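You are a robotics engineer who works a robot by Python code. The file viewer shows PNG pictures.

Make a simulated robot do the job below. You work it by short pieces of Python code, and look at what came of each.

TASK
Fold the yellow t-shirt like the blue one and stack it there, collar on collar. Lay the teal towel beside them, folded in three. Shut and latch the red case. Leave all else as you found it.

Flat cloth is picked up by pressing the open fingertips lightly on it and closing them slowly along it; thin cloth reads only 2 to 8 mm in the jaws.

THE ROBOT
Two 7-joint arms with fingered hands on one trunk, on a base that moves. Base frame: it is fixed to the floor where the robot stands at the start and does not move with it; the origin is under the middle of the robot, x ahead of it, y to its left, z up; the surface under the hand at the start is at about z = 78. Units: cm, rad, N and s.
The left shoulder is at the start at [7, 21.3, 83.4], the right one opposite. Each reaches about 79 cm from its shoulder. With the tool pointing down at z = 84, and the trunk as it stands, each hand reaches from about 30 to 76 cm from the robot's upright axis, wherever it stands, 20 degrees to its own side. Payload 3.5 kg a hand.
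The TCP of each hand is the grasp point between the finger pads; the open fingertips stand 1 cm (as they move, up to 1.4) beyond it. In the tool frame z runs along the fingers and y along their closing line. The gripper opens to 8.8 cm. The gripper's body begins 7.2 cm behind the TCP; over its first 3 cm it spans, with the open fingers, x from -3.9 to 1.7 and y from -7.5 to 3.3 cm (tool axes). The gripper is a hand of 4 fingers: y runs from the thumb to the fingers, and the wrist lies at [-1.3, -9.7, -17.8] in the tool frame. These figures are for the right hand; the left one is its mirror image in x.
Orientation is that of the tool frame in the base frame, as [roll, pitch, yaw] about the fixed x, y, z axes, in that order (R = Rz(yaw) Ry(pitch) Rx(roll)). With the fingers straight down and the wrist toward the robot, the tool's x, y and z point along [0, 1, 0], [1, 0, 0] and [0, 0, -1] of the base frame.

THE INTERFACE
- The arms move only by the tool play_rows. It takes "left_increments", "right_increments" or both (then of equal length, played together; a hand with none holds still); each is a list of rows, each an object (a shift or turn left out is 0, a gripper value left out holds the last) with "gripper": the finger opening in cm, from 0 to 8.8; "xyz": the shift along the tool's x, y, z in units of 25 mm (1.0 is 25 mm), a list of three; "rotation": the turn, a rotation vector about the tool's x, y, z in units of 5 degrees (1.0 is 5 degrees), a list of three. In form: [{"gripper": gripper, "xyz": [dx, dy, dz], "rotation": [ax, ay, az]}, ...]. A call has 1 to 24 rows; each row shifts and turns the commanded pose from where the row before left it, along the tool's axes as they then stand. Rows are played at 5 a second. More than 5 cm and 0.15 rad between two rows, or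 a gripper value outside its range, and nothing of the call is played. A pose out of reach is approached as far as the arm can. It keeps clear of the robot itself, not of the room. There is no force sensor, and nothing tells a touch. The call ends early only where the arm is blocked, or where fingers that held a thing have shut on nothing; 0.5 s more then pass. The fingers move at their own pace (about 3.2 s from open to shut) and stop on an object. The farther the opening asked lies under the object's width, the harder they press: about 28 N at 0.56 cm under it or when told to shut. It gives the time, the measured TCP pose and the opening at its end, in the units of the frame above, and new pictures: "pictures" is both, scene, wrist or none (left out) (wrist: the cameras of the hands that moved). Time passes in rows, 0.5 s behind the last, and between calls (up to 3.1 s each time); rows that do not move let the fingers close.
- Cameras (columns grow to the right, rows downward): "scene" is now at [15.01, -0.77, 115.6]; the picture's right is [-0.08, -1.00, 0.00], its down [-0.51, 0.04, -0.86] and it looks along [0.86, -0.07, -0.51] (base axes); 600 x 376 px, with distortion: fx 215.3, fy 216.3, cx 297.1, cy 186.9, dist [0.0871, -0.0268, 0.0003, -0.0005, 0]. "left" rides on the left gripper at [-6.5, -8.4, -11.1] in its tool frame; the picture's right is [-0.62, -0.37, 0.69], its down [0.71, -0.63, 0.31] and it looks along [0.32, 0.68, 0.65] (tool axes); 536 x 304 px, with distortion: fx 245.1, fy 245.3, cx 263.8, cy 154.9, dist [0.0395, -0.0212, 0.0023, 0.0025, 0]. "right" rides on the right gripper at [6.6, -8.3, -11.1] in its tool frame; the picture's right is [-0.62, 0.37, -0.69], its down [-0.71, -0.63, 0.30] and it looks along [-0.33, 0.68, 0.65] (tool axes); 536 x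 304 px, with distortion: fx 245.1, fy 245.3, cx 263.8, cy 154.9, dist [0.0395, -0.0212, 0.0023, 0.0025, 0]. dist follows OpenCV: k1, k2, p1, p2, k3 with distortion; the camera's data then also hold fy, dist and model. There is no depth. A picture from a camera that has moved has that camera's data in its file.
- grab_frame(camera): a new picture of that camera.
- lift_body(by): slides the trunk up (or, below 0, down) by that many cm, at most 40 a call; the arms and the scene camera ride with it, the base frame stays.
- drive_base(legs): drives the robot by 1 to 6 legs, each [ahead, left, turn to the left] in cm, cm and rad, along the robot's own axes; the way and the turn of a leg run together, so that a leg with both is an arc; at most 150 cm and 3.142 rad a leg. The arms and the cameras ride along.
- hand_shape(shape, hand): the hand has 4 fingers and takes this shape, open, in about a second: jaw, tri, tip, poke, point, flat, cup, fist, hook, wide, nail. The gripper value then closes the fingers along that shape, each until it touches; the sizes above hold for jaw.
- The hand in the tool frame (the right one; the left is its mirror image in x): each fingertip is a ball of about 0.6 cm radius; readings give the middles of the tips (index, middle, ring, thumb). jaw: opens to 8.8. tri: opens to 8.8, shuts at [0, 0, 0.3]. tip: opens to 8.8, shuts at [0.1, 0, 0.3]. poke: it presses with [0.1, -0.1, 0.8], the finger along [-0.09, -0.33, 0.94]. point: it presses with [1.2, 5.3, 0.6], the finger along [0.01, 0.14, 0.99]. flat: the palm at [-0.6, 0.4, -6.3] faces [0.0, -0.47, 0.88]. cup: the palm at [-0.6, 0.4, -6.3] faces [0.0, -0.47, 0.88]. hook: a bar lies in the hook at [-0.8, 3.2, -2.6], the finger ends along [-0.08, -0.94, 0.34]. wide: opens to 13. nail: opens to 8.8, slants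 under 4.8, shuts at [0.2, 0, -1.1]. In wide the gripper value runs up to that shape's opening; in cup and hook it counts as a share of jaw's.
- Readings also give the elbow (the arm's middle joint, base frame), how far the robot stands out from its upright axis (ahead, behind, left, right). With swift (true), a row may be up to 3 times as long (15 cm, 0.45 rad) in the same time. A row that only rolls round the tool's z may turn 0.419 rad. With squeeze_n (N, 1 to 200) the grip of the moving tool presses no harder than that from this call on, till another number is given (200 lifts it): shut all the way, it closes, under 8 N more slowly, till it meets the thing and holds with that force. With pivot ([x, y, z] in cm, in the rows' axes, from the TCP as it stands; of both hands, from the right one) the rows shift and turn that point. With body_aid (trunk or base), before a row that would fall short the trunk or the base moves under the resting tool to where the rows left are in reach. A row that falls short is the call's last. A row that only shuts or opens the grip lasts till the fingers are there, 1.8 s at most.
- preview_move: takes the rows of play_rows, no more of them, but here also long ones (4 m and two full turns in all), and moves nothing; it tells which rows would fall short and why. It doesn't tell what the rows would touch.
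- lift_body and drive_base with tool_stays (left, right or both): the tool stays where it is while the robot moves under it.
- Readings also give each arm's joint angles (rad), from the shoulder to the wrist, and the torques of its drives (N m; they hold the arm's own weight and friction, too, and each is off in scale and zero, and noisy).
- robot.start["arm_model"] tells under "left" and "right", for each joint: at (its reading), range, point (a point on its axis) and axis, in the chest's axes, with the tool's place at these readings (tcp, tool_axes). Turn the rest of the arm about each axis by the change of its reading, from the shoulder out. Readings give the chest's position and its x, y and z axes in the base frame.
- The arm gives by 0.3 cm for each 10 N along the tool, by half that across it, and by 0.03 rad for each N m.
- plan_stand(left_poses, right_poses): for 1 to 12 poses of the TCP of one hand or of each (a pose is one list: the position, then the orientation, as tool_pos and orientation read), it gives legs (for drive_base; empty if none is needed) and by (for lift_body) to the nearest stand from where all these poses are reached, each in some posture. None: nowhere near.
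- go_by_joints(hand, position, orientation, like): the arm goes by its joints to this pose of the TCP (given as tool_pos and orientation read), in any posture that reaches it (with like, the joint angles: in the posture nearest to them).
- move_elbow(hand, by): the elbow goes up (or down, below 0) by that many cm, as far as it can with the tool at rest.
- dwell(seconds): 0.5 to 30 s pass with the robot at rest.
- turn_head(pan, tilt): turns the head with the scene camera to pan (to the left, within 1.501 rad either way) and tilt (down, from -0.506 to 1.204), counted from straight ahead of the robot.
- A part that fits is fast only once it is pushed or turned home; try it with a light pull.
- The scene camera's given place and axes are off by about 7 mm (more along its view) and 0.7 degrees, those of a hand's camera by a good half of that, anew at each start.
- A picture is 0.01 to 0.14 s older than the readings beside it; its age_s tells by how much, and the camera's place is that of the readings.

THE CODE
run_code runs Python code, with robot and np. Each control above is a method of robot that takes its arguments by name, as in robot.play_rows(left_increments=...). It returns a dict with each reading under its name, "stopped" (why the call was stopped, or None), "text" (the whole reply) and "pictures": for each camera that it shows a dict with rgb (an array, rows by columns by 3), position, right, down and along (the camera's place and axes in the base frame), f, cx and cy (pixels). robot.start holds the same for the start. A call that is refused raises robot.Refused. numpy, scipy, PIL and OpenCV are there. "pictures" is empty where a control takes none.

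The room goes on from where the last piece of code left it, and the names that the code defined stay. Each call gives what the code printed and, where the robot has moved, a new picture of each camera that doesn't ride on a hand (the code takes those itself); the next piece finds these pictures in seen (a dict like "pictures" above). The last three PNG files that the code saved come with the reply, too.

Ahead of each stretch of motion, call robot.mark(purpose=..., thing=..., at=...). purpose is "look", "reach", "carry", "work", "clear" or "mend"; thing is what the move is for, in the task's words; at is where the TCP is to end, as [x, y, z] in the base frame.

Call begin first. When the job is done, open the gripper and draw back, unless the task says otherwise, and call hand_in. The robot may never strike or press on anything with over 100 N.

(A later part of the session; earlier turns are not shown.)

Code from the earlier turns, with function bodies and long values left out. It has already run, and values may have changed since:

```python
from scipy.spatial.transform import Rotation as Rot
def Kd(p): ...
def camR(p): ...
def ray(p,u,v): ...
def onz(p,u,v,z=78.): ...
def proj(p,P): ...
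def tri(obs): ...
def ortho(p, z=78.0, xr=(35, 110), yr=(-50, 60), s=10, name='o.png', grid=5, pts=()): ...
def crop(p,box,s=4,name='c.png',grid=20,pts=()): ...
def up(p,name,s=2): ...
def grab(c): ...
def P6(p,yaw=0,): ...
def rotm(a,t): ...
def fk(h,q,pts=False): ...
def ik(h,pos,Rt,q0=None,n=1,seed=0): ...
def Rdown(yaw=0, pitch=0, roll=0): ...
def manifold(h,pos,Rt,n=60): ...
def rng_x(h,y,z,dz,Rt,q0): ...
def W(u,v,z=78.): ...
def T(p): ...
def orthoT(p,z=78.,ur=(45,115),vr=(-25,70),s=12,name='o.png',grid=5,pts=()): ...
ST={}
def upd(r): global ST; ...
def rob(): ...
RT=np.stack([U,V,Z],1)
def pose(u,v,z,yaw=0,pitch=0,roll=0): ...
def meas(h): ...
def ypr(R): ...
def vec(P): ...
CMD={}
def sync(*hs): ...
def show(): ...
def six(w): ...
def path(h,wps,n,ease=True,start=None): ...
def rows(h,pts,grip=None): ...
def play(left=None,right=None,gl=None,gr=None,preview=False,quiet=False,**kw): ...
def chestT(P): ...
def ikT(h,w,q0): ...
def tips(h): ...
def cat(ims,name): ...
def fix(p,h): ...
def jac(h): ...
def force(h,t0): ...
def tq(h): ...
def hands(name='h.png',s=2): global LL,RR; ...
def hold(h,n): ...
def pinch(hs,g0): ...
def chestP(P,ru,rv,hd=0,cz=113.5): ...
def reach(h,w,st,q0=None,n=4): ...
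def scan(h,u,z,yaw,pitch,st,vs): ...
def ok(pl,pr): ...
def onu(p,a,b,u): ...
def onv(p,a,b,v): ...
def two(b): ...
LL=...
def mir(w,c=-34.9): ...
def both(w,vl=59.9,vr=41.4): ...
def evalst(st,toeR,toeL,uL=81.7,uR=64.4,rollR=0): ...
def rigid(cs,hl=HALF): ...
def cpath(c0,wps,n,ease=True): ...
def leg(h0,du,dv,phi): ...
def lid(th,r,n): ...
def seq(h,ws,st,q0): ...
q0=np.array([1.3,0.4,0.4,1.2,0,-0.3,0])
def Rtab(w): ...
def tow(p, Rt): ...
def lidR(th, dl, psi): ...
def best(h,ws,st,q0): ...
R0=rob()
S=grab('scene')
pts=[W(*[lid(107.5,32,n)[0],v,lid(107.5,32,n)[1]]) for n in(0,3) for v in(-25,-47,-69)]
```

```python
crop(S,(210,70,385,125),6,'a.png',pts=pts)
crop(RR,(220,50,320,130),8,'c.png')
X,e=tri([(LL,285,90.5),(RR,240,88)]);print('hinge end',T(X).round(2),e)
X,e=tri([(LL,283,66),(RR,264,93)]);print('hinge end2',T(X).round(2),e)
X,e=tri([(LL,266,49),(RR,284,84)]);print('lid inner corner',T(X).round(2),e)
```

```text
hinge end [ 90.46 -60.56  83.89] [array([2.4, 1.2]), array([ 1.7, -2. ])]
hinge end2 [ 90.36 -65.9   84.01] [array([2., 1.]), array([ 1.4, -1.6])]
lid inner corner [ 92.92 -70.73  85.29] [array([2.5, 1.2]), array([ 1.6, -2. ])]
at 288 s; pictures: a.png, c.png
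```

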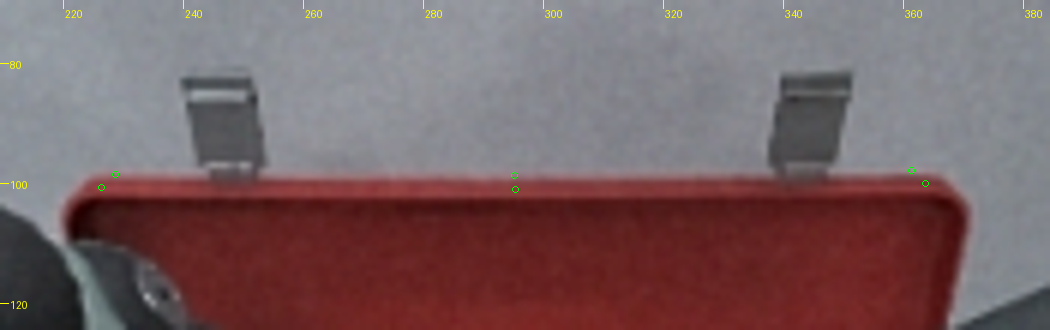

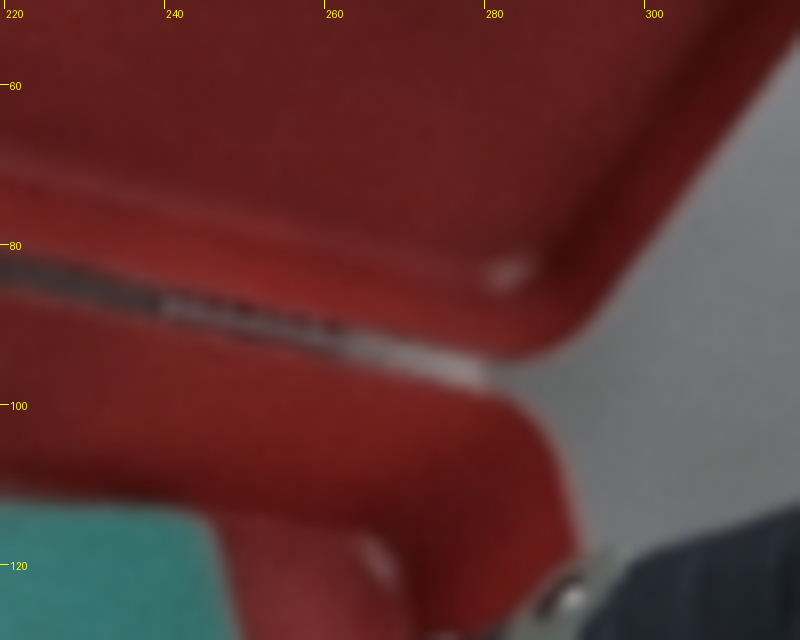

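```python
HG=np.array([89.3,85.0]);LEN=32.2;TH0=106.8
print(lid(TH0,LEN,0),lid(TH0,LEN,2.8))
MID=np.array([0.95,4.1,0.3]);THB=np.array([0,-4.2,0.3])
def bytip(tip,th,depth,n,v,dl,psi):
    R=lidR(th,dl,psi);a=lid(th,LEN-depth,n)
    return tow(np.array([a[0],v,a[1]])-R@tip,R)
pre=bytip(MID,TH0,-2.6,3.0,-46,36,-20)
hook=bytip(MID,TH0,1.4,5.3,-46,36,-20)
print(pre.round(1),hook.round(1))
pl=path('left',[(85.5,-41,113.5,-28,10,6),pre],16)
RW=(51,-78,98,35,25,0)
pr=path('right',[(57,-62,102,-2,9,5),RW],16)
print(ok(pl,pr))
arc=[bytip(MID,TH0,-1.2,5.0,-46,36,-20),hook,bytip(MID,100,1.5,4.3,-46,33,-21),bytip(MID,90,1.6,4.1,-46,26,-22),bytip(MID,80,1.8,3.9,-46,18,-24),
     bytip(THB,66,3.0,-1.0,-46,6,-26),bytip(THB,50,2.5,-1.1,-46,-8,-30),bytip(THB,35,2.3,-1.6,-46,-20,-35),bytip(THB,20,2.1,-2.1,-46,-30,-40),bytip(THB,6,1.8,-2.3,-46,-38,-45)]
for a in arc: print(a.round(1))
print(best('left',[pre]+arc,(19.8,-46.7,0,125.4),ST['left_joint angles']))
print(ok([pl[5],pl[10],pre]+arc,None))
```

```text
[ 98.61 115.83] [101.29 115.02]
[ 98.2 -46.8 116.7  -0.   19.2 -20. ] [ 99.2 -46.8 112.2  -0.   19.2 -20. ]
right hand would fall short: row 7, 8, 9, 10, 11, 12, 13, 14, 15, 16 (row 7: joint 4 at its end (1 is at the shoulder); short by 1.6 cm and 0.07 rad; another posture of the arm reaches the last pose; with body_aid the robot looks for a place from which the rows are in reach)
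left fingertips at the last pose, as now bent (base frame): [[85.0, -73.8, 118.0], [85.5, -72.5, 117.5], [86.0, -71.3, 117.2], [77.6, -71.2, 115.0]]
right fingertips at the last pose, as now bent (base frame): [[31.0, -87.3, 99.4], [31.4, -88.7, 99.5], [31.7, -90.0, 99.8], [23.8, -90.3, 95.9]]
False
[ 99.7 -46.8 114.8  -0.   19.2 -20. ]
[ 99.2 -46.8 112.2  -0.   19.2 -20. ]
[ 94.8 -46.8 113.5   0.   23.  -21. ]
[ 89.4 -46.8 114.4  -0.   26.  -22. ]
[ 83.9 -46.7 114.3  -0.   28.  -24. ]
[ 80.  -45.9 113.6  -0.   30.  -26. ]
[ 72.8 -45.8 109.5   0.   32.  -30. ]
[ 67.2 -45.8 103.4   0.   35.  -35. ]
[ 63.4 -45.8  96.2   0.   40.  -40. ]
[ 61.6 -45.8  89.1   0.   46.  -45. ]
([0.23, -0.8, -0.3, 0.48, 0.62, 0.72, 0.62, 0.35, 0.18, 0.03, 0.03], array([ 0.83,  0.48,  0.8 ,  1.65, -1.44,  0.27, -1.81]))
left hand would fall short: row 4, 9, 10, 11, 12, 13 (row 4: the arm is stretched; short by 0.9 cm and 0.0 rad; another posture of the arm reaches the last pose; with body_aid the robot looks for a place from which the rows are in reach)
left fingertips at the last pose, as now bent (base frame): [[49.0, -62.4, 92.2], [50.0, -61.5, 91.4], [50.9, -60.7, 90.9], [43.8, -60.5, 85.9]]
False
at 288 s; pictures: scene
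```

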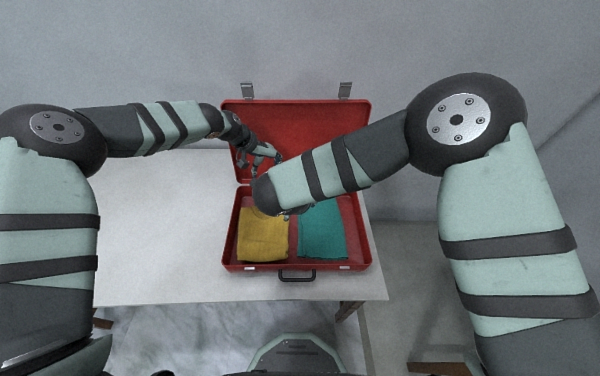

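```python
qL=ST['left_joint angles']
for v in(-40,-42,-44):
  for dl in(36,42):
    for psi in(-10,-20):
        ws=[bytip(MID,TH0,-2.6,3.0,v,dl,psi),bytip(MID,TH0,-1.2,5.0+(dl-36)*.06,v,dl,psi),bytip(MID,TH0,1.4,5.3+(dl-36)*.06,v,dl,psi)]
        o,q=best('left',ws,(19.8,-46.7,0,125.4),qL);print(v,dl,psi,o,q.round(2))
for ru in(4,7,10):
  for ps in(0.3,0.7):
    st=(ru,-46.7,0,125.4);v=-42
    arc=[bytip(MID,80,1.8,3.9,v,14,-15),bytip(THB,66,3.0,-1.0,v,6,-15),bytip(THB,50,2.5,-1.1,v,-8,-30*ps),bytip(THB,35,2.3,-1.6,v,-20,-35*ps),bytip(THB,20,2.1,-2.1,v,-30,-40*ps),bytip(THB,6,1.8,-2.3,v,-38,-45*ps)]
    o,q=best('left',arc,st,qL);print(ru,ps,o,q.round(2))
    o2,q=best('left',[(64,-40,89,-45*ps,25,0),(52.5,-32.3,88,-45*ps,30,0),(55.3,-32.3,82.5,-45*ps,45,0)],st,q);print('     ',o2,q.round(2))
```

```text
-40 36 -10 [0.33, 0.18, 0.26] [ 1.77 -0.14  0.41  0.41  0.26 -0.32 -0.18]
-40 36 -20 [0.47, 0.24, 0.4] [ 1.74 -0.    0.78  0.47  0.27 -0.26 -0.43]
-40 42 -10 [0.45, 0.33, 0.38] [ 1.74 -0.02  0.88  0.54  0.39  0.   -0.61]
-40 42 -20 [0.57, 0.46, 0.49] [ 1.7   0.09  0.99  0.6   0.26 -0.04 -0.64]
-42 36 -10 [0.25, -0.3, 0.16] [ 1.74 -0.24 -0.05  0.34  0.   -0.4   0.3 ]
-42 36 -20 [0.41, 0.16, 0.29] [ 1.77 -0.11  0.31  0.45  0.02 -0.31  0.06]
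-42 42 -10 [0.39, 0.22, 0.29] [ 1.73 -0.12  0.71  0.46  0.36 -0.07 -0.45]
-42 42 -20 [0.51, 0.39, 0.43] [ 1.69  0.03  0.98  0.54  0.28 -0.05 -0.62]
-44 36 -10 [0.16, -0.7, -0.3] [ 1.66 -0.27 -0.12  0.2  -0.   -0.48  0.37]
-44 36 -20 [0.33, -0.3, 0.23] [ 1.7  -0.18  0.21  0.3  -0.01 -0.38  0.17]
-44 42 -10 [0.31, 0.13, 0.13] [ 1.75 -0.27  0.03  0.43  0.1  -0.22  0.22]
-44 42 -20 [0.45, 0.27, 0.35] [ 1.68 -0.05  0.91  0.46  0.27 -0.08 -0.54]
4 0.3 [0.34, 0.6, 0.68, 0.69, 0.49, 0.27] [ 1.56 -0.13  0.15  1.55 -0.32  1.44 -0.31]
      [0.35, 0.14, 0.16] [ 1.26 -0.24 -0.49  1.46 -1.12  1.66 -0.71]
4 0.7 [0.34, 0.6, 0.8, 0.79, 0.54, 0.23] [ 1.23  0.26  0.43  1.27 -1.24  0.77 -1.22]
      [0.67, 0.41, 0.17] [ 1.08  0.52  0.46  1.29 -1.29  0.4  -1.67]
7 0.3 [0.52, 0.69, 0.74, 0.65, 0.43, 0.24] [ 1.58 -0.17  0.18  1.66 -0.09  1.55 -0.11]
      [0.27, 0.06, 0.18] [ 1.37 -0.22 -0.16  1.68  0.02  1.74  0.13]
7 0.7 [0.52, 0.69, 0.83, 0.66, 0.38, 0.11] [ 1.2   0.3   0.45  1.38 -1.36  0.75 -1.4 ]
      [0.73, 0.36, 0.14] [ 1.03  0.59  0.53  1.41 -1.32  0.34 -1.82]
10 0.3 [0.61, 0.74, 0.72, 0.53, 0.43, 0.26] [ 1.56 -0.14  0.28  1.75  0.22  1.65  0.1 ]
      [0.2, 0.13, 0.17] [ 1.35 -0.19 -0.1   1.75  0.14  1.83  0.18]
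10 0.7 [0.61, 0.74, 0.69, 0.55, 0.2, 0.03] [ 1.13  0.36  0.54  1.49 -1.44  0.68 -1.6 ]
      [0.77, 0.35, 0.08] [ 0.98  0.63  0.54  1.49 -1.38  0.32 -1.93]
at 288 s; pictures: none, as the robot has not moved
```

```python
V0=-42
pre=bytip(MID,TH0,-2.4,3.4,V0,42,-20)
pl=path('left',[(85.5,-39.5,113.0,-28,12,-6),pre],16)
RW=(59,-66,98,8,22,0)
pr=path('right',[(62,-56,102,-17,7,5),RW],16)
print(pre.round(1),ok(pl,pr))
# clearance of the fingertips to the lid on the way
def lidc(p):
    d=np.array([p[0],p[2]])-HG;t=np.radians(TH0)
    return np.array([LEN-d@np.array([-np.cos(t),np.sin(t)]),d@np.array([np.sin(t),np.cos(t)])])
for w in pl[6:]:
    p,R=pose(*w);print([lidc(T(p+R@np.array(t))).round(1).tolist() for t in ST['left_fingertips']])
```

```text
right hand would fall short: row 11, 12, 13, 14, 15, 16 (row 11: joint 4, 5 at its end (1 is at the shoulder); short by 0.8 cm and 0.035 rad; the last pose is in reach with the trunk moved by -35.0 cm; with body_aid the robot looks for a place from which the rows are in reach)
left fingertips at the last pose, as now bent (base frame): [[86.4, -70.0, 117.7], [86.9, -68.7, 117.2], [87.5, -67.5, 117.0], [79.3, -67.5, 113.9]]
right fingertips at the last pose, as now bent (base frame): [[42.5, -79.8, 99.2], [42.2, -81.3, 99.3], [41.9, -82.6, 99.6], [34.6, -79.2, 96.1]]
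[ 98.6 -42.8 115.9   0.   25.2 -20. ] False
[[6.7, -9.9], [6.6, -9.1], [6.2, -8.3], [9.8, -15.8]]
[[5.2, -8.8], [5.2, -8.2], [4.8, -7.5], [8.8, -15.0]]
[[3.9, -7.6], [3.9, -7.1], [3.6, -6.4], [7.9, -14.0]]
[[2.6, -6.1], [2.6, -5.6], [2.4, -5.1], [6.9, -12.6]]
[[1.3, -4.4], [1.4, -4.0], [1.2, -3.5], [6.0, -10.9]]
[[0.1, -2.6], [0.3, -2.3], [0.2, -1.8], [5.1, -9.1]]
[[-0.9, -0.9], [-0.7, -0.6], [-0.7, -0.2], [4.3, -7.3]]
[[-1.7, 0.7], [-1.4, 1.0], [-1.4, 1.3], [3.7, -5.6]]
[[-2.3, 2.1], [-2.0, 2.3], [-1.9, 2.7], [3.2, -4.2]]
[[-2.8, 3.2], [-2.4, 3.4], [-2.3, 3.7], [2.9, -3.0]]
at 288 s; pictures: scene
```

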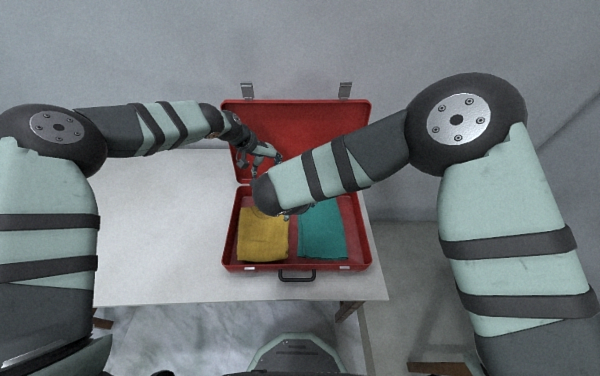

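```python
pl=path('left',[(84.5,-39,114.5,-30,10,-5),(93,-41.5,117.6,-8,21,-15),pre],16)
for w in pl[8:]:
    p,R=pose(*w);print([lidc(T(p+R@np.array(t))).round(1).tolist() for t in ST['left_fingertips']])
print(ok(pl,None))
st=(19.8,-46.7,0,125.4)
for RW in[(60,-66,96,0,15,0),(60,-70,94,0,10,0),(61,-72,96,-10,15,0),(62,-76,96,10,20,0),(60,-66,96,30,15,0),(60,-70,94,-20,15,0),(62,-70,94,0,25,0)]:
    q,e,m=reach('right',RW,st,np.array([1.5,0,0,1.8,0,1.2,0]),1)
    pr=path('right',[RW],16)
    pv=robot.preview_move(right_increments=rows('right',pr)[0])['text']
    print(RW,q.round(2),round(e,2),round(m,2),pv[:170].replace('\n',' '))
```

```text
[[1.9, -8.5], [1.9, -8.0], [1.6, -7.3], [5.8, -14.9]]
[[0.4, -7.0], [0.5, -6.5], [0.3, -6.0], [4.7, -13.5]]
[[-0.9, -5.4], [-0.8, -4.9], [-0.9, -4.5], [3.8, -11.9]]
[[-1.9, -3.6], [-1.7, -3.3], [-1.8, -2.9], [3.0, -10.1]]
[[-2.6, -1.9], [-2.3, -1.6], [-2.4, -1.2], [2.6, -8.3]]
[[-2.8, -0.0], [-2.5, 0.3], [-2.5, 0.6], [2.6, -6.4]]
[[-2.8, 1.7], [-2.5, 2.0], [-2.4, 2.3], [2.7, -4.5]]
[[-2.8, 3.2], [-2.4, 3.4], [-2.3, 3.7], [2.9, -3.0]]
True
(60, -66, 96, 0, 15, 0) [1.77 0.56 0.81 2.48 1.44 1.24 0.52] 0.15 0.03 every row is in reach right fingertips at the last pose, as now bent (base frame): [[43.5, -80.7, 96.7], [43.0, -82.1, 96.8], [42.6, -83.4, 97.1], [35.4, -78.9, 94.6]]
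(60, -70, 94, 0, 10, 0) [ 2.11  0.25 -0.19  2.43 -0.55  1.07 -0.68] 0.0 0.09 every row is in reach right fingertips at the last pose, as now bent (base frame): [[42.4, -84.5, 94.3], [42.0, -86.0, 94.4], [41.6, -87.2, 94.7], [34.2, -82.7, 92.9]]
(61, -72, 96, -10, 15, 0) [ 2.15  0.01 -0.03  2.46  0.3   1.19  0.38] 0.0 0.05 every row is in reach right fingertips at the last pose, as now bent (base frame): [[42.6, -87.4, 96.7], [42.0, -88.8, 96.8], [41.3, -89.9, 97.1], [35.0, -84.3, 94.6]]
(62, -76, 96, 10, 20, 0) [ 1.61 -0.37 -0.58  2.31  1.    1.79  1.57] 0.0 0.03 every row is in reach right fingertips at the last pose, as now bent (base frame): [[42.6, -90.1, 97.1], [42.4, -91.6, 97.2], [42.2, -92.9, 97.4], [34.6, -89.8, 94.3]]
(60, -66, 96, 30, 15, 0) [ 2.16  0.7  -0.13  2.39 -0.73  0.58 -1.58] 0.0 0.13 every row is in reach right fingertips at the last pose, as now bent (base frame): [[43.3, -78.5, 96.7], [43.6, -80.0, 96.8], [43.9, -81.3, 97.1], [35.4, -81.0, 94.6]]
(60, -70, 94, -20, 15, 0) [ 1.61  0.91  0.55  2.43 -0.65  1.56 -1.43] 0.0 0.08 every row is in reach right fingertips at the last pose, as now bent (base frame): [[41.9, -85.9, 94.7], [41.0, -87.1, 94.8], [40.2, -88.1, 95.1], [35.0, -81.5, 92.6]]
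(62, -70, 94, 0, 25, 0) [ 1.9  -0.25 -0.22  2.38  0.07  1.53  0.4 ] 0.0 0.13 right hand would fall short: row 13, 14, 15, 16 (row 13: the arm would meet the robot's body; short by 0.5 cm and 0.017 rad; another posture of the arm reaches the last p
at 288 s; pictures: scene
```

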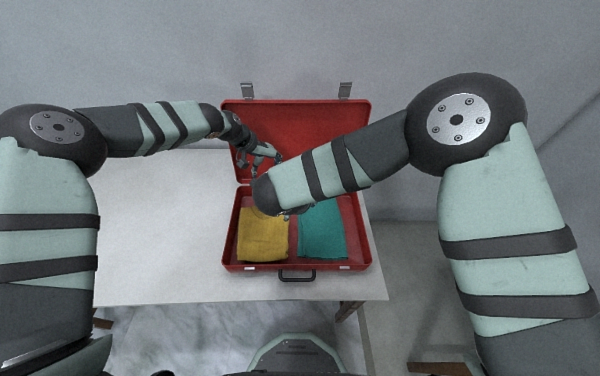

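```python
RW=(63,-70,93.5,0,10,0)
pr=path('right',[RW],16)
if ok(pl,pr):
    robot.mark(purpose='reach',thing='red case lid',at=[float(x) for x in W(*pre[:3])])
    play(pl,pr)
    hands();S2=grab('scene')
    pts=[W(lid(TH0,LEN,n)[0],v,lid(TH0,LEN,n)[1]) for n in(0,2.8) for v in(-36,-42,-48,-54)]
    crop(LL,(0,0,536,304),2,'l.png',pts=pts)
    crop(S2,(200,60,385,140),6,'a.png',pts=pts+tips('left'))
```

```text
left meas [ 98.65 -42.76 115.95  -0.07  25.29 -19.91] cmd [ 98.59 -42.79 115.94   0.    25.2  -20.  ] grip 7.12 
    q [1.864, 0.117, 0.916, 0.782, 0.311, -0.002, -0.508] tq [17.23, 0.92, 3.09, -3.38, -1.08, 0.45, -0.07]
right meas [ 63.06 -69.98  93.55  -0.13   9.89   0.17] cmd [ 63.  -70.   93.5   0.   10.   -0. ] grip 7.23 
    q [2.096, 0.71, 0.25, 2.334, 0.084, 0.981, -0.677] tq [12.65, -3.73, 3.21, 0.47, -0.45, 0.33, 0.07]
t 292.2 robot [ 19.82 -46.71  -0.01] chest z 125.36 stopped None
at 292 s; pictures: scene, r.png, l.png, a.png
```

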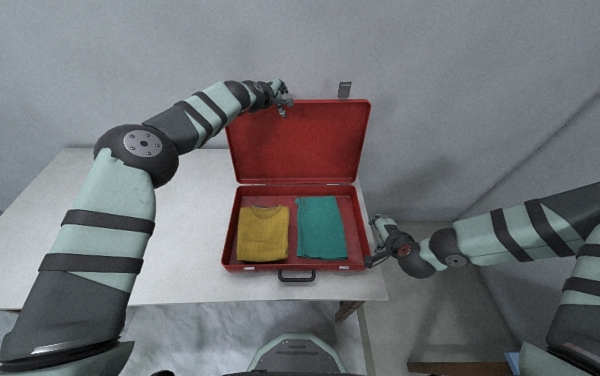

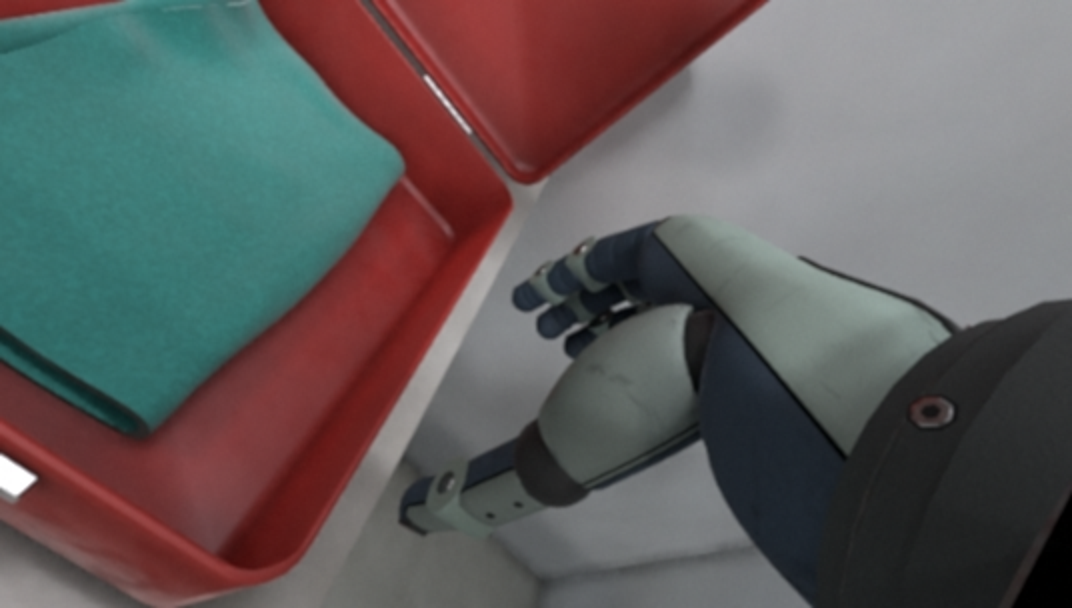

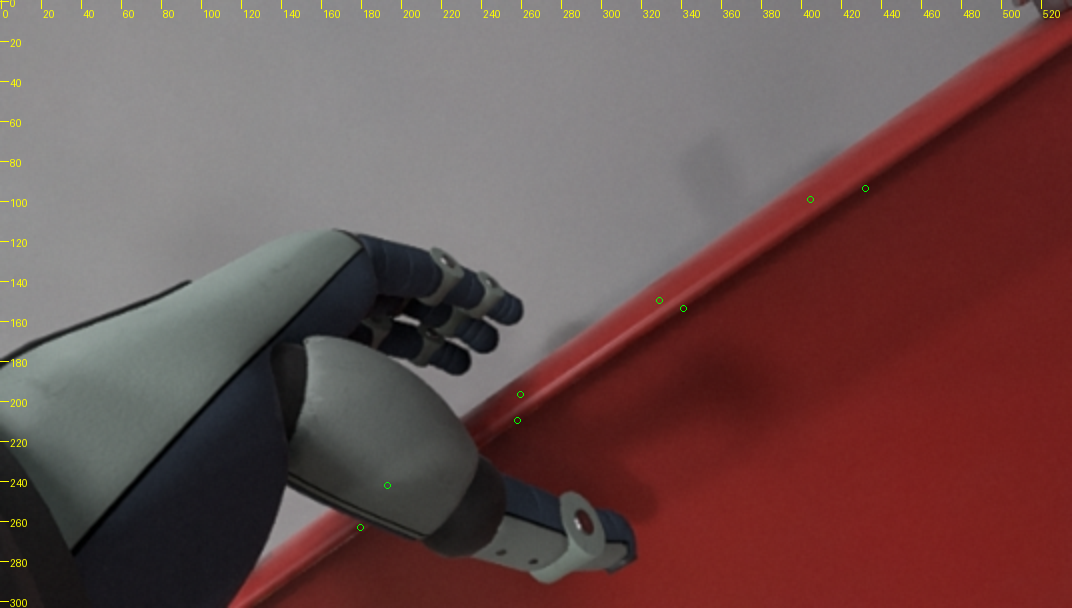

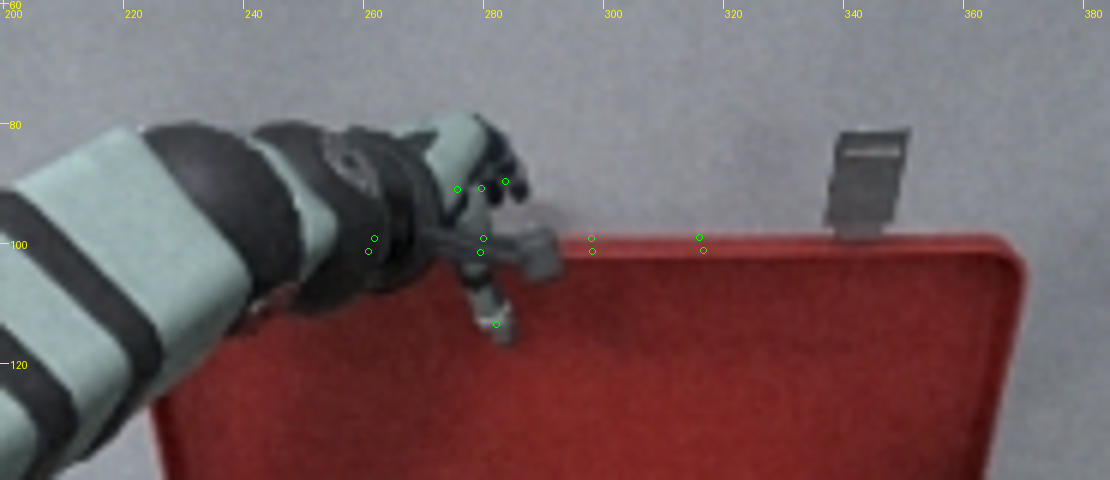

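```python
crop(LL,(466,0,536,50),12,'a.png',grid=10,pts=[W(lid(TH0,LEN,n)[0],v,lid(TH0,LEN,n)[1]) for n in(0,2.8) for v in(-60,-62,-64)])
crop(S2,(325,72,380,112),14,'b.png',grid=10,pts=[W(lid(TH0,LEN,n)[0],v,lid(TH0,LEN,n)[1]) for n in(0,2.8) for v in(-60,-62,-64)])
print(T(LL['position']),T(RR['position']))
crop(S2,(215,175,385,290),6,'c.png')
```

```text
[ 85.78 -45.37 123.61] [ 52.52 -64.01 103.43]
at 292 s; pictures: a.png, b.png, c.png
```

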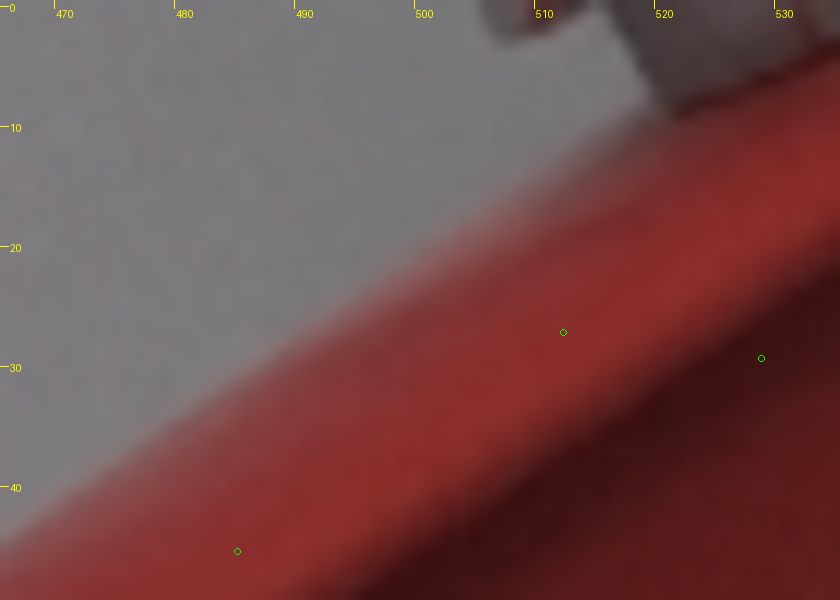

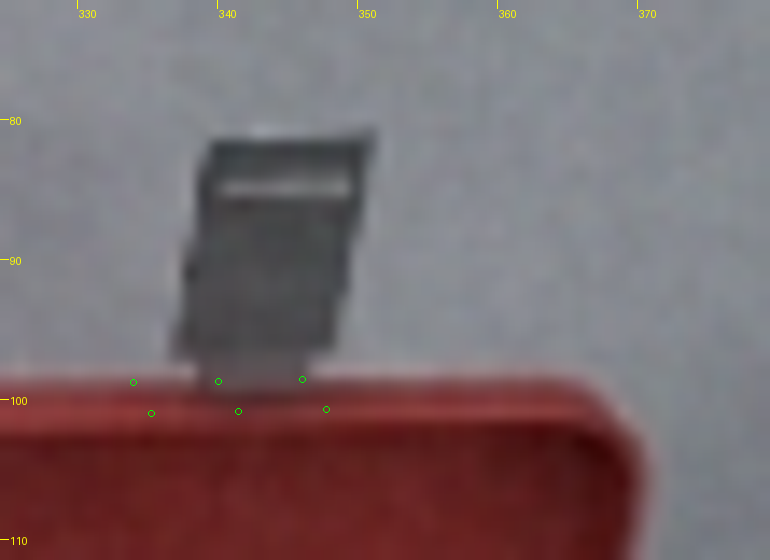

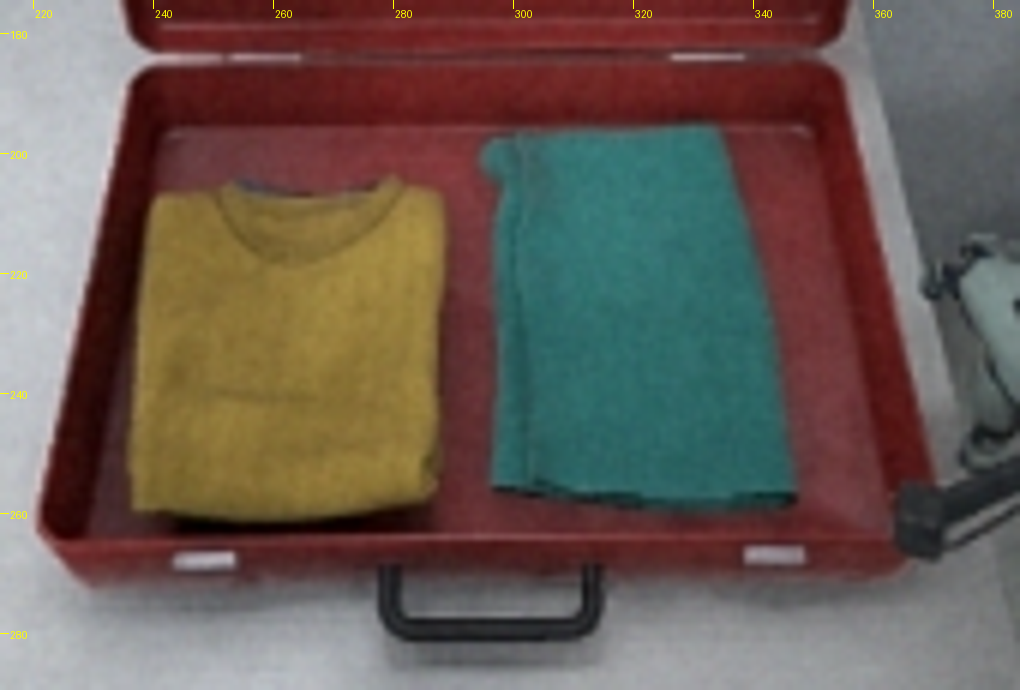

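```python
C1=np.array([[0.7009, -0.7132, -0.0036], [0.7132, 0.7009, -0.0009], [0.0031, -0.0019, 1.0]]).T;c1=np.array([16.17,-34.27,113.44])
C2=np.array(ST['chest axes']).T;c2=np.array(ST['chest position'])
S1=dict(S2);M=C1@C2.T
S1['position']=c1+M@(np.array(S2['position'])-c2)
for k in('right','down','along'): S1[k]=M@np.array(S2[k])
for nm,a,b in[('L tipL',(131.8,53),(239.6,82.6)),('L tipR',(150.8,49.8),(251.2,82.3)),('R tipL',(263.4,31),(339.4,81.6)),('R tipR',(276.2,28.6),(351.3,81.0)),('R base',(268.2,55.5),(338.7,100)),('R rootL',(266,52.2),(336.7,97.0)),('L rootL',(145,76.8),(242.6,96.8))]:
    X,e=tri([(S1,*a),(S2,*b)]);print(nm,T(X).round(2),lidc(T(X)).round(2),e)
X,e=tri([(LL,521.5,9),(S2,338.7,100)]);print(T(X).round(2),lidc(T(X)).round(2),e)
X,e=tri([(LL,521.5,9),(S1,268.2,55.5)]);print(T(X).round(2),lidc(T(X)).round(2),e)
```

```text
L tipL [ 99.06 -30.24 121.67] [-5.73 -1.25] [array([1.4, 0.8]), array([-0.6, -0.6])]
L tipR [ 98.69 -33.85 121.9 ] [-5.84 -1.67] [array([0.7, 0.5]), array([-0.3, -0.4])]
R tipL [ 98.8  -60.32 121.85] [-5.83 -1.56] [array([0.2, 0.2]), array([-0.1, -0.2])]
R tipR [ 98.71 -63.88 121.93] [-5.88 -1.67] [array([-0.1, -0.1]), array([0. , 0.1])]
R base [ 98.68 -60.97 116.21] [-0.39 -0.04] [array([0.3, 0.3]), array([-0.2, -0.3])]
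R rootL [ 98.22 -60.15 117.38] [-1.38 -0.82] [array([0., 0.]), array([-0., -0.])]
L rootL [100.25 -30.01 116.48] [-1.1   1.38] [array([0.3, 0.2]), array([-0.2, -0.2])]
[ 99.52 -61.14 116.14] [-0.56  0.79] [array([6.1, 5.4]), array([ 0. , -1.5])]
[ 99.95 -61.41 116.1 ] [-0.65  1.21] [array([2.2, 4.5]), array([-0.1, -1.3])]
at 292 s; pictures: none, as the robot has not moved
```

```python
TH0=105.5;LEN=32.6
w1=bytip(MID,TH0,-1.0,5.3,V0,41,-20);w2=bytip(MID,TH0,1.2,5.6,V0,41,-20);w3=bytip(MID,101.5,1.4,4.9,V0,37,-20);w4=bytip(MID,97,1.4,4.5,V0,32,-20)
print(np.array([w1,w2,w3,w4]).round(1))
pl=path('left',[w1,w2,w3,w4],13)
t0={'left':np.array(ST['left_joint torques']),'right':np.array(ST['right_joint torques'])}
if ok(pl,None):
    robot.mark(purpose='work',thing='red case lid',at=[float(x) for x in W(*w4[:3])])
    play(pl,None)
    hands();S3=grab('scene')
    pts=[W(lid(97,LEN,n)[0],v,lid(97,LEN,n)[1]) for n in(0,3) for v in(-36,-42,-48,-54)]
    crop(LL,(0,0,536,304),2,'l.png',pts=pts)
    crop(S3,(200,60,385,140),6,'a.png',pts=pts+tips('left'))
    print(ST['left_fingertips'])
```

```text
[[ 99.4 -42.8 114.7   0.   25.5 -20. ]
 [ 99.1 -42.8 112.5   0.   25.5 -20. ]
 [ 96.4 -42.8 113.4   0.   25.5 -20. ]
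 [ 93.6 -42.8 114.2   0.   25.  -20. ]]
left meas [ 93.55 -42.73 114.29  -0.19  25.29 -19.91] cmd [ 93.6  -42.79 114.24   0.    25.   -20.  ] grip 7.15 
    q [1.948, 0.286, 0.951, 1.215, 0.339, 0.251, -0.485] tq [15.73, 0.32, 4.38, -2.95, -0.77, 0.38, -0.07]
right meas [ 63.04 -69.99  93.55  -0.13   9.89   0.17] cmd [ 63.  -70.   93.5   0.   10.   -0. ] grip 7.23 
    q [2.098, 0.71, 0.25, 2.335, 0.087, 0.981, -0.674] tq [11.9, -4.05, 3.15, 0.04, -0.44, 0.27, 0.07]
t 295.0 robot [ 19.82 -46.71  -0.01] chest z 125.31 stopped None
[[-0.53, 4.14, 0.3], [0.95, 4.09, 0.32], [2.3, 4.23, 0.11], [0.07, -4.32, 0.27]]
at 295 s; pictures: scene, r.png, l.png, a.png
```

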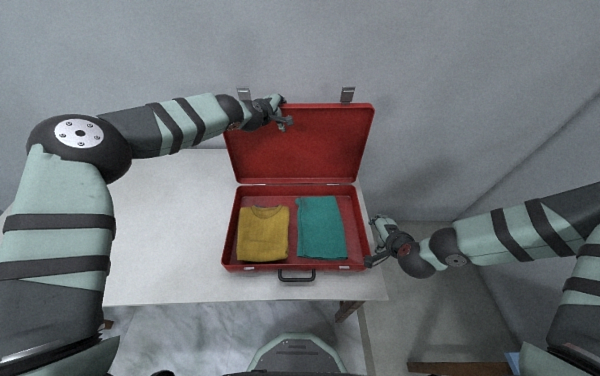

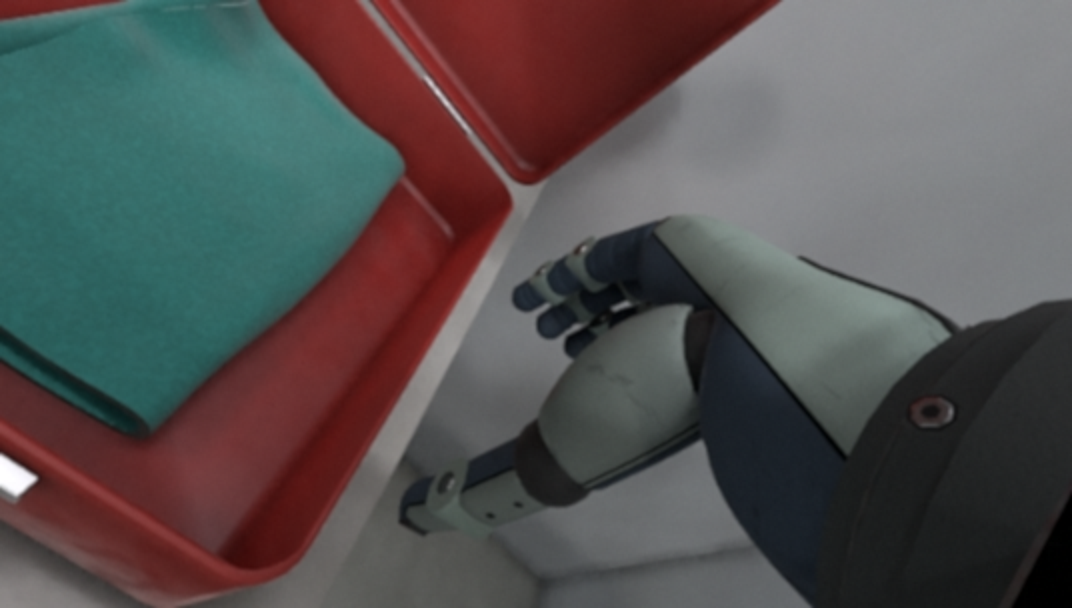

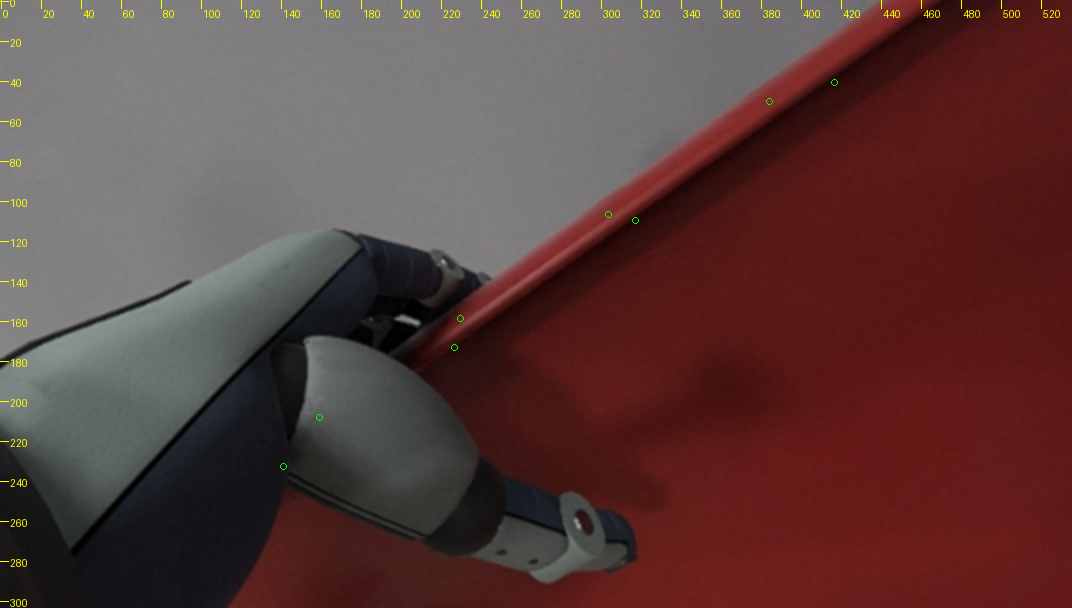

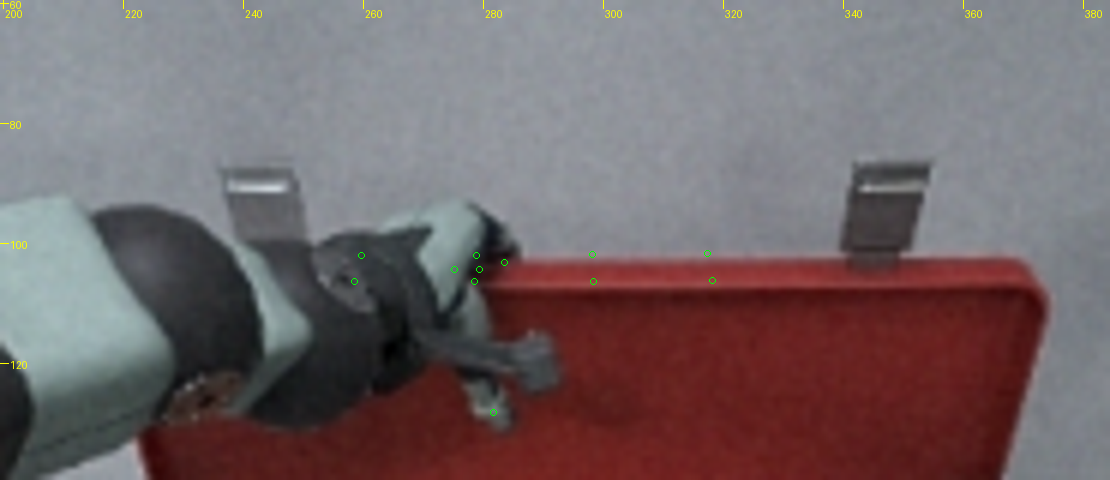

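```python
robot.mark(purpose='work',thing='red case lid',at=[float(x) for x in W(78.6,-42.7,114.2)])
r=upd(robot.drive_base(legs=[[-15.0,0.0,0.0]]));sync();show()
hands();S4=grab('scene')
pts=[W(lid(t,LEN,n)[0],v,lid(t,LEN,n)[1]) for n in(0,3) for v in(-42,-48,-54) for t in(70,)]
crop(LL,(0,0,536,304),2,'l.png',pts=pts)
crop(S4,(200,60,400,260),5,'a.png',pts=pts+tips('left'))
print(ST['left_fingertips'])
```

```text
left meas [ 78.63 -42.58 114.17  -0.24  24.79 -19.89] cmd [ 78.63 -42.58 114.17  -0.24  24.79 -19.89] grip 7.2 
    q [1.946, 0.283, 0.953, 1.208, 0.344, 0.241, -0.483] tq [16.97, 0.78, 4.69, -3.09, -0.94, 0.69, -0.04]
right meas [ 48.2  -69.84  93.53  -0.13   9.77   0.17] cmd [ 48.2  -69.84  93.53  -0.13   9.77   0.17] grip 7.23 
    q [2.096, 0.709, 0.251, 2.332, 0.089, 0.979, -0.672] tq [12.43, -3.09, 2.74, 0.28, -0.6, 0.35, 0.0]
t 300.8 robot [  4.84 -46.51  -0.01] chest z 125.29 stopped None
[[-0.49, 4.17, 0.39], [0.95, 4.09, 0.32], [2.3, 4.23, 0.11], [-0.02, -4.27, 0.24]]
at 301 s; pictures: scene, r.png, l.png, a.png
```

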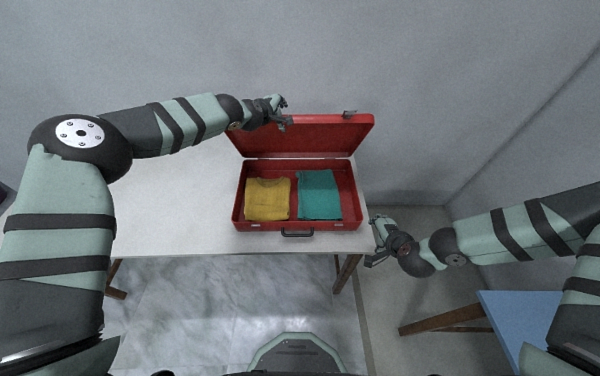

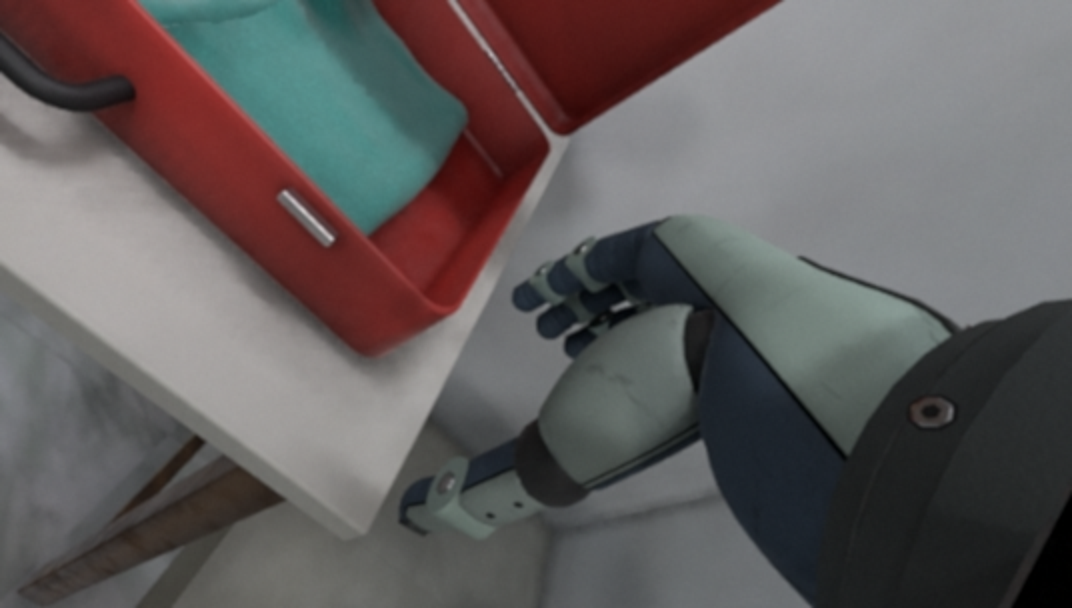

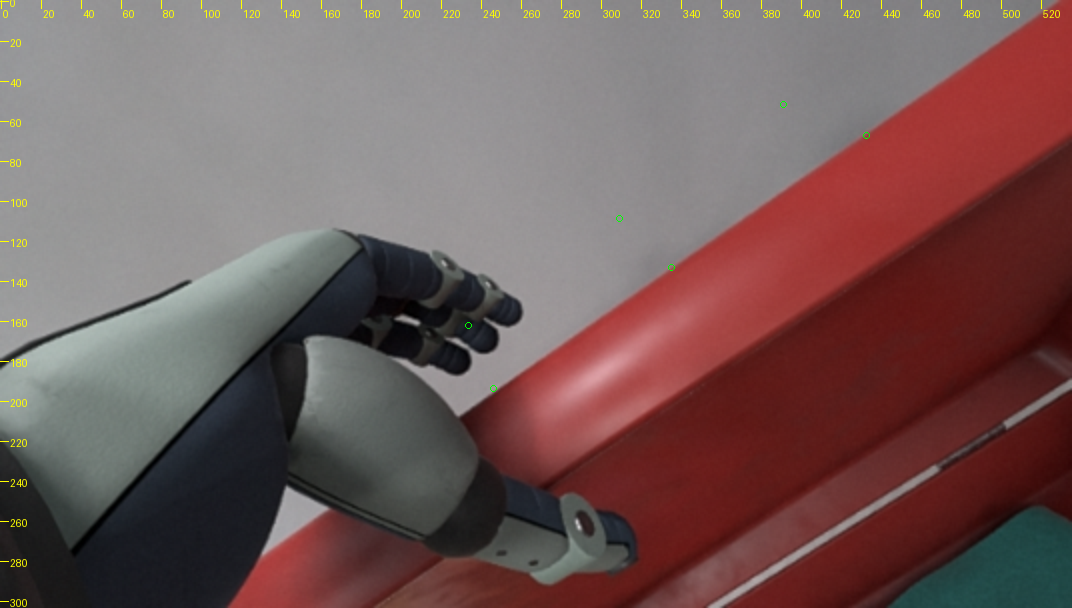

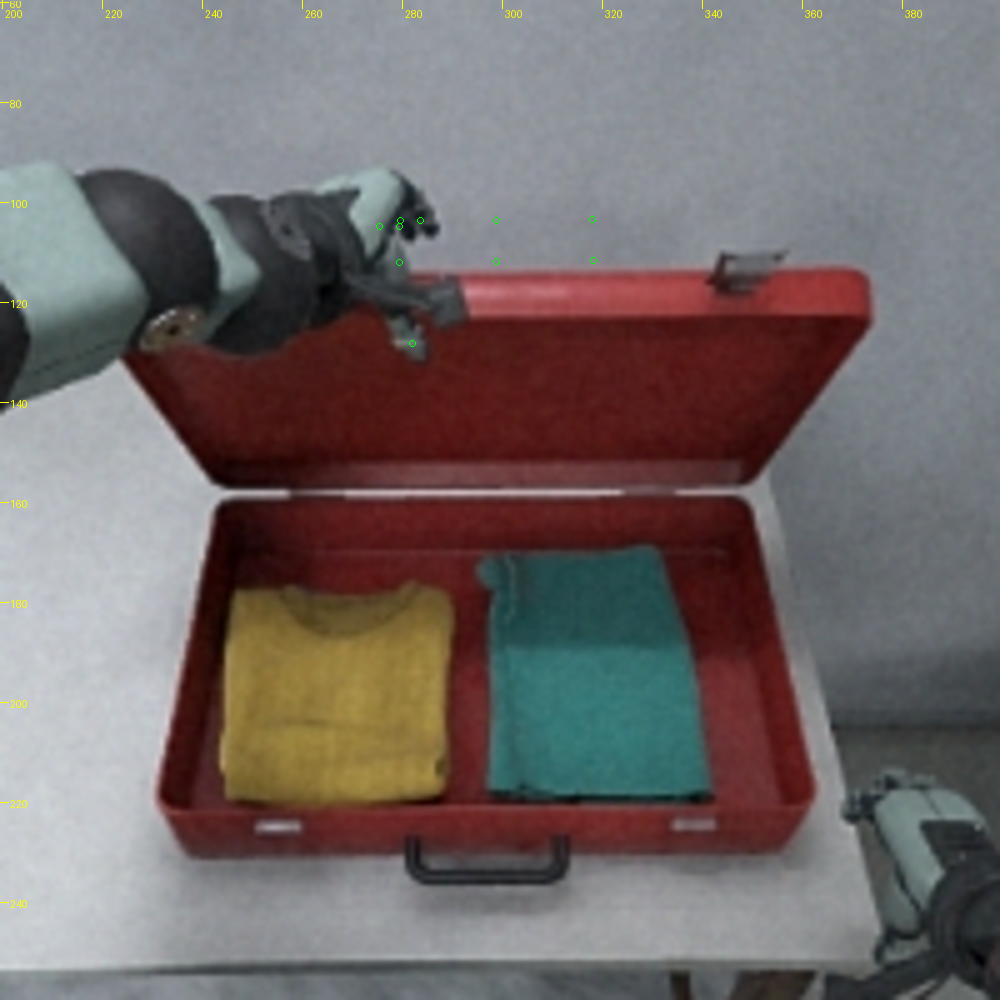

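```python
def linefit(p,px,u0,z0):
    # residual (cm) of rays to a line along v through (u0,z0)
    o=T(p['position']);out=[]
    for a in px:
        d=T(np.array(p['position'])+ray(p,*a))-o;n=np.array([d[2],-d[0]]);n/=np.linalg.norm(n)
        out.append(n@(np.array([u0,z0])-o[[0,2]]))
    return np.array(out)
thb=T(tips('left')[3]);print('thumb',thb)
for th in(60,62,64,66):
    print(th,[ (linefit(LL,[(300,228),(520,78)],*lid(th,L_,0)).round(2).tolist(),linefit(S4,[(320,123)],*lid(th,L_,0)).round(2).tolist()) for L_ in(32,32.6)],lid(th,32.3,0).round(1))
p,R=meas('left')
for zt in(-1,-2,-3): print(zt,T(p+R@np.array([0,-3.6,zt])))
crop(RR,(120,70,260,190),7,'a.png',grid=10,pts=[W(57,-61.7,85),W(56.2,-61.7,83.6),W(57,-68,85),W(57,-68,78.3)])
```

```text
thumb [ 74.85 -42.67 112.18]
60 [([2.25, 2.5], [1.9]), ([2.04, 2.28], [1.65])] [ 73.1 113. ]
62 [([1.2, 1.47], [0.89]), ([0.98, 1.23], [0.62])] [ 74.1 113.5]
64 [([0.17, 0.45], [-0.1]), ([-0.07, 0.19], [-0.39])] [ 75.1 114. ]
66 [([-0.84, -0.56], [-1.07]), ([-1.1, -0.83], [-1.38])] [ 76.2 114.5]
-1 [ 74.97 -42.23 113.51]
-2 [ 74.58 -41.89 114.37]
-3 [ 74.19 -41.54 115.22]
at 301 s; pictures: a.png
```

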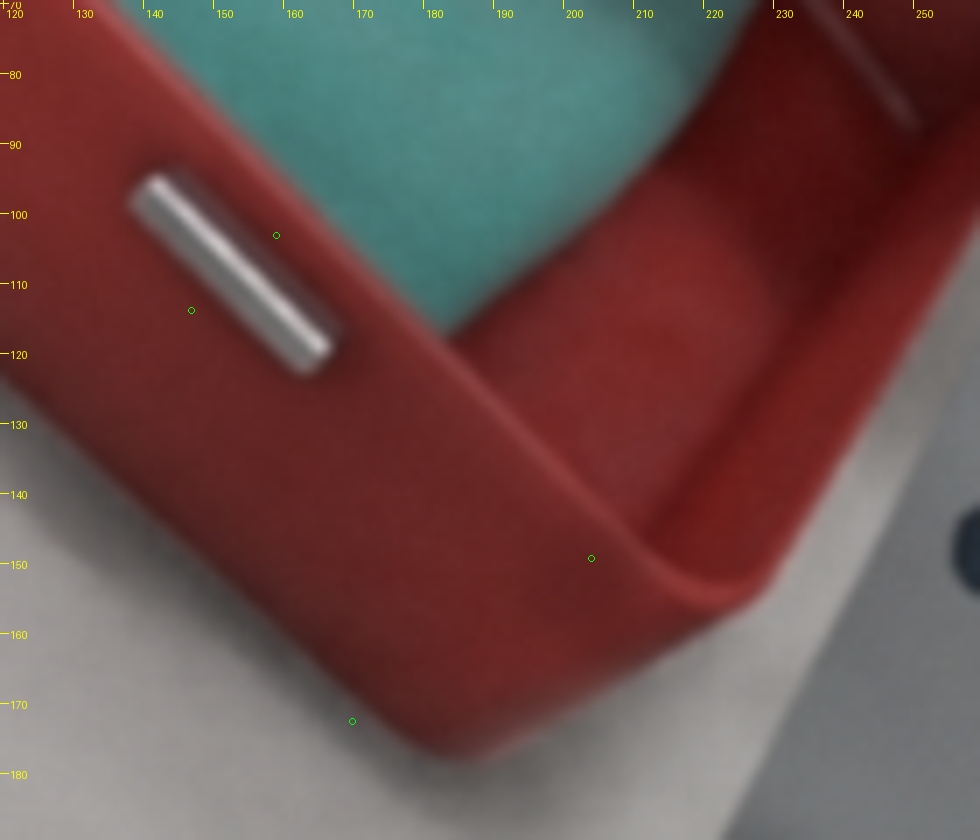

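```python
LEN=32.4;THB=np.array([0,-4.27,0.25])
def thumbw(th,depth,pitch,psi,v=-42.6):
    dl=pitch-(90-th);n=-0.7/np.cos(np.radians(dl))+depth*np.tan(np.radians(dl))
    return bytip(THB,th,depth,n,v,dl,psi)
print(thumbw(64.2,1.7,25,-20).round(1),vec(CMD['left']).round(1))
arc=[thumbw(55,2.0,29,-19),thumbw(45,2.1,33,-18),thumbw(35,2.1,38,-16),thumbw(25,2.1,43,-14),thumbw(16,2.0,47,-12),thumbw(8.5,1.9,50,-10)]
print(np.array(arc).round(1))
pl=path('left',arc,18)
print(best('left',arc,(4.8,-46.5,0,125.3),ST['left_joint angles']))
if ok(pl,None):
    robot.mark(purpose='work',thing='red case lid',at=[float(x) for x in W(*arc[-1][:3])])
    play(pl,None)
    hands();S5=grab('scene')
    pts=[W(lid(t,LEN,n)[0],v,lid(t,LEN,n)[1]) for n in(0,3) for v in(-42,-48,-54) for t in(8.5,)]+[W(57,v,85.2) for v in(-42,-48,-54)]
    crop(LL,(0,0,536,304),2,'l.png',pts=pts)
    crop(S5,(200,130,400,260),5,'a.png',pts=pts+tips('left'))
    print(ST['left_fingertips'],T(tips('left')[3]))
```

```text
[ 79.1 -42.5 114.3   0.   25.  -20. ] [ 78.6 -42.6 114.2  -0.2  24.8 -19.9]
[[ 74.7 -42.5 111.7   0.   29.  -19. ]
 [ 70.5 -42.5 108.1  -0.   33.  -18. ]
 [ 66.9 -42.5 104.1  -0.   38.  -16. ]
 [ 64.1 -42.5  99.4  -0.   43.  -14. ]
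 [ 62.3 -42.5  94.9   0.   47.  -12. ]
 [ 61.4 -42.6  91.   -0.   50.  -10. ]]
([0.74, 0.78, 0.71, 0.5, 0.34, 0.28], array([ 1.56, -0.12,  0.2 ,  1.6 , -0.41,  1.56, -0.5 ]))
left meas [ 61.29 -42.57  90.95   0.31  50.22 -10.33] cmd [ 61.4  -42.56  90.97  -0.    50.   -10.  ] grip 7.25 
    q [1.559, -0.133, 0.154, 1.607, -0.548, 1.585, -0.586] tq [14.56, -0.52, 1.16, -2.16, -0.75, 0.89, 0.04]
right meas [ 48.12 -69.86  93.56  -0.13   9.89   0.17] cmd [ 48.2  -69.84  93.53  -0.13   9.77   0.17] grip 7.23 
    q [2.093, 0.709, 0.251, 2.33, 0.084, 0.979, -0.677] tq [11.88, -3.64, 3.09, 0.13, -0.56, 0.31, 0.06]
t 304.8 robot [  4.84 -46.52  -0.01] chest z 125.4 stopped None
[[-0.49, 4.17, 0.39], [0.95, 4.09, 0.32], [2.3, 4.23, 0.11], [0.05, -4.32, 0.33]] [ 58.78 -42.6   87.42]
at 305 s; pictures: scene, r.png, l.png, a.png
```

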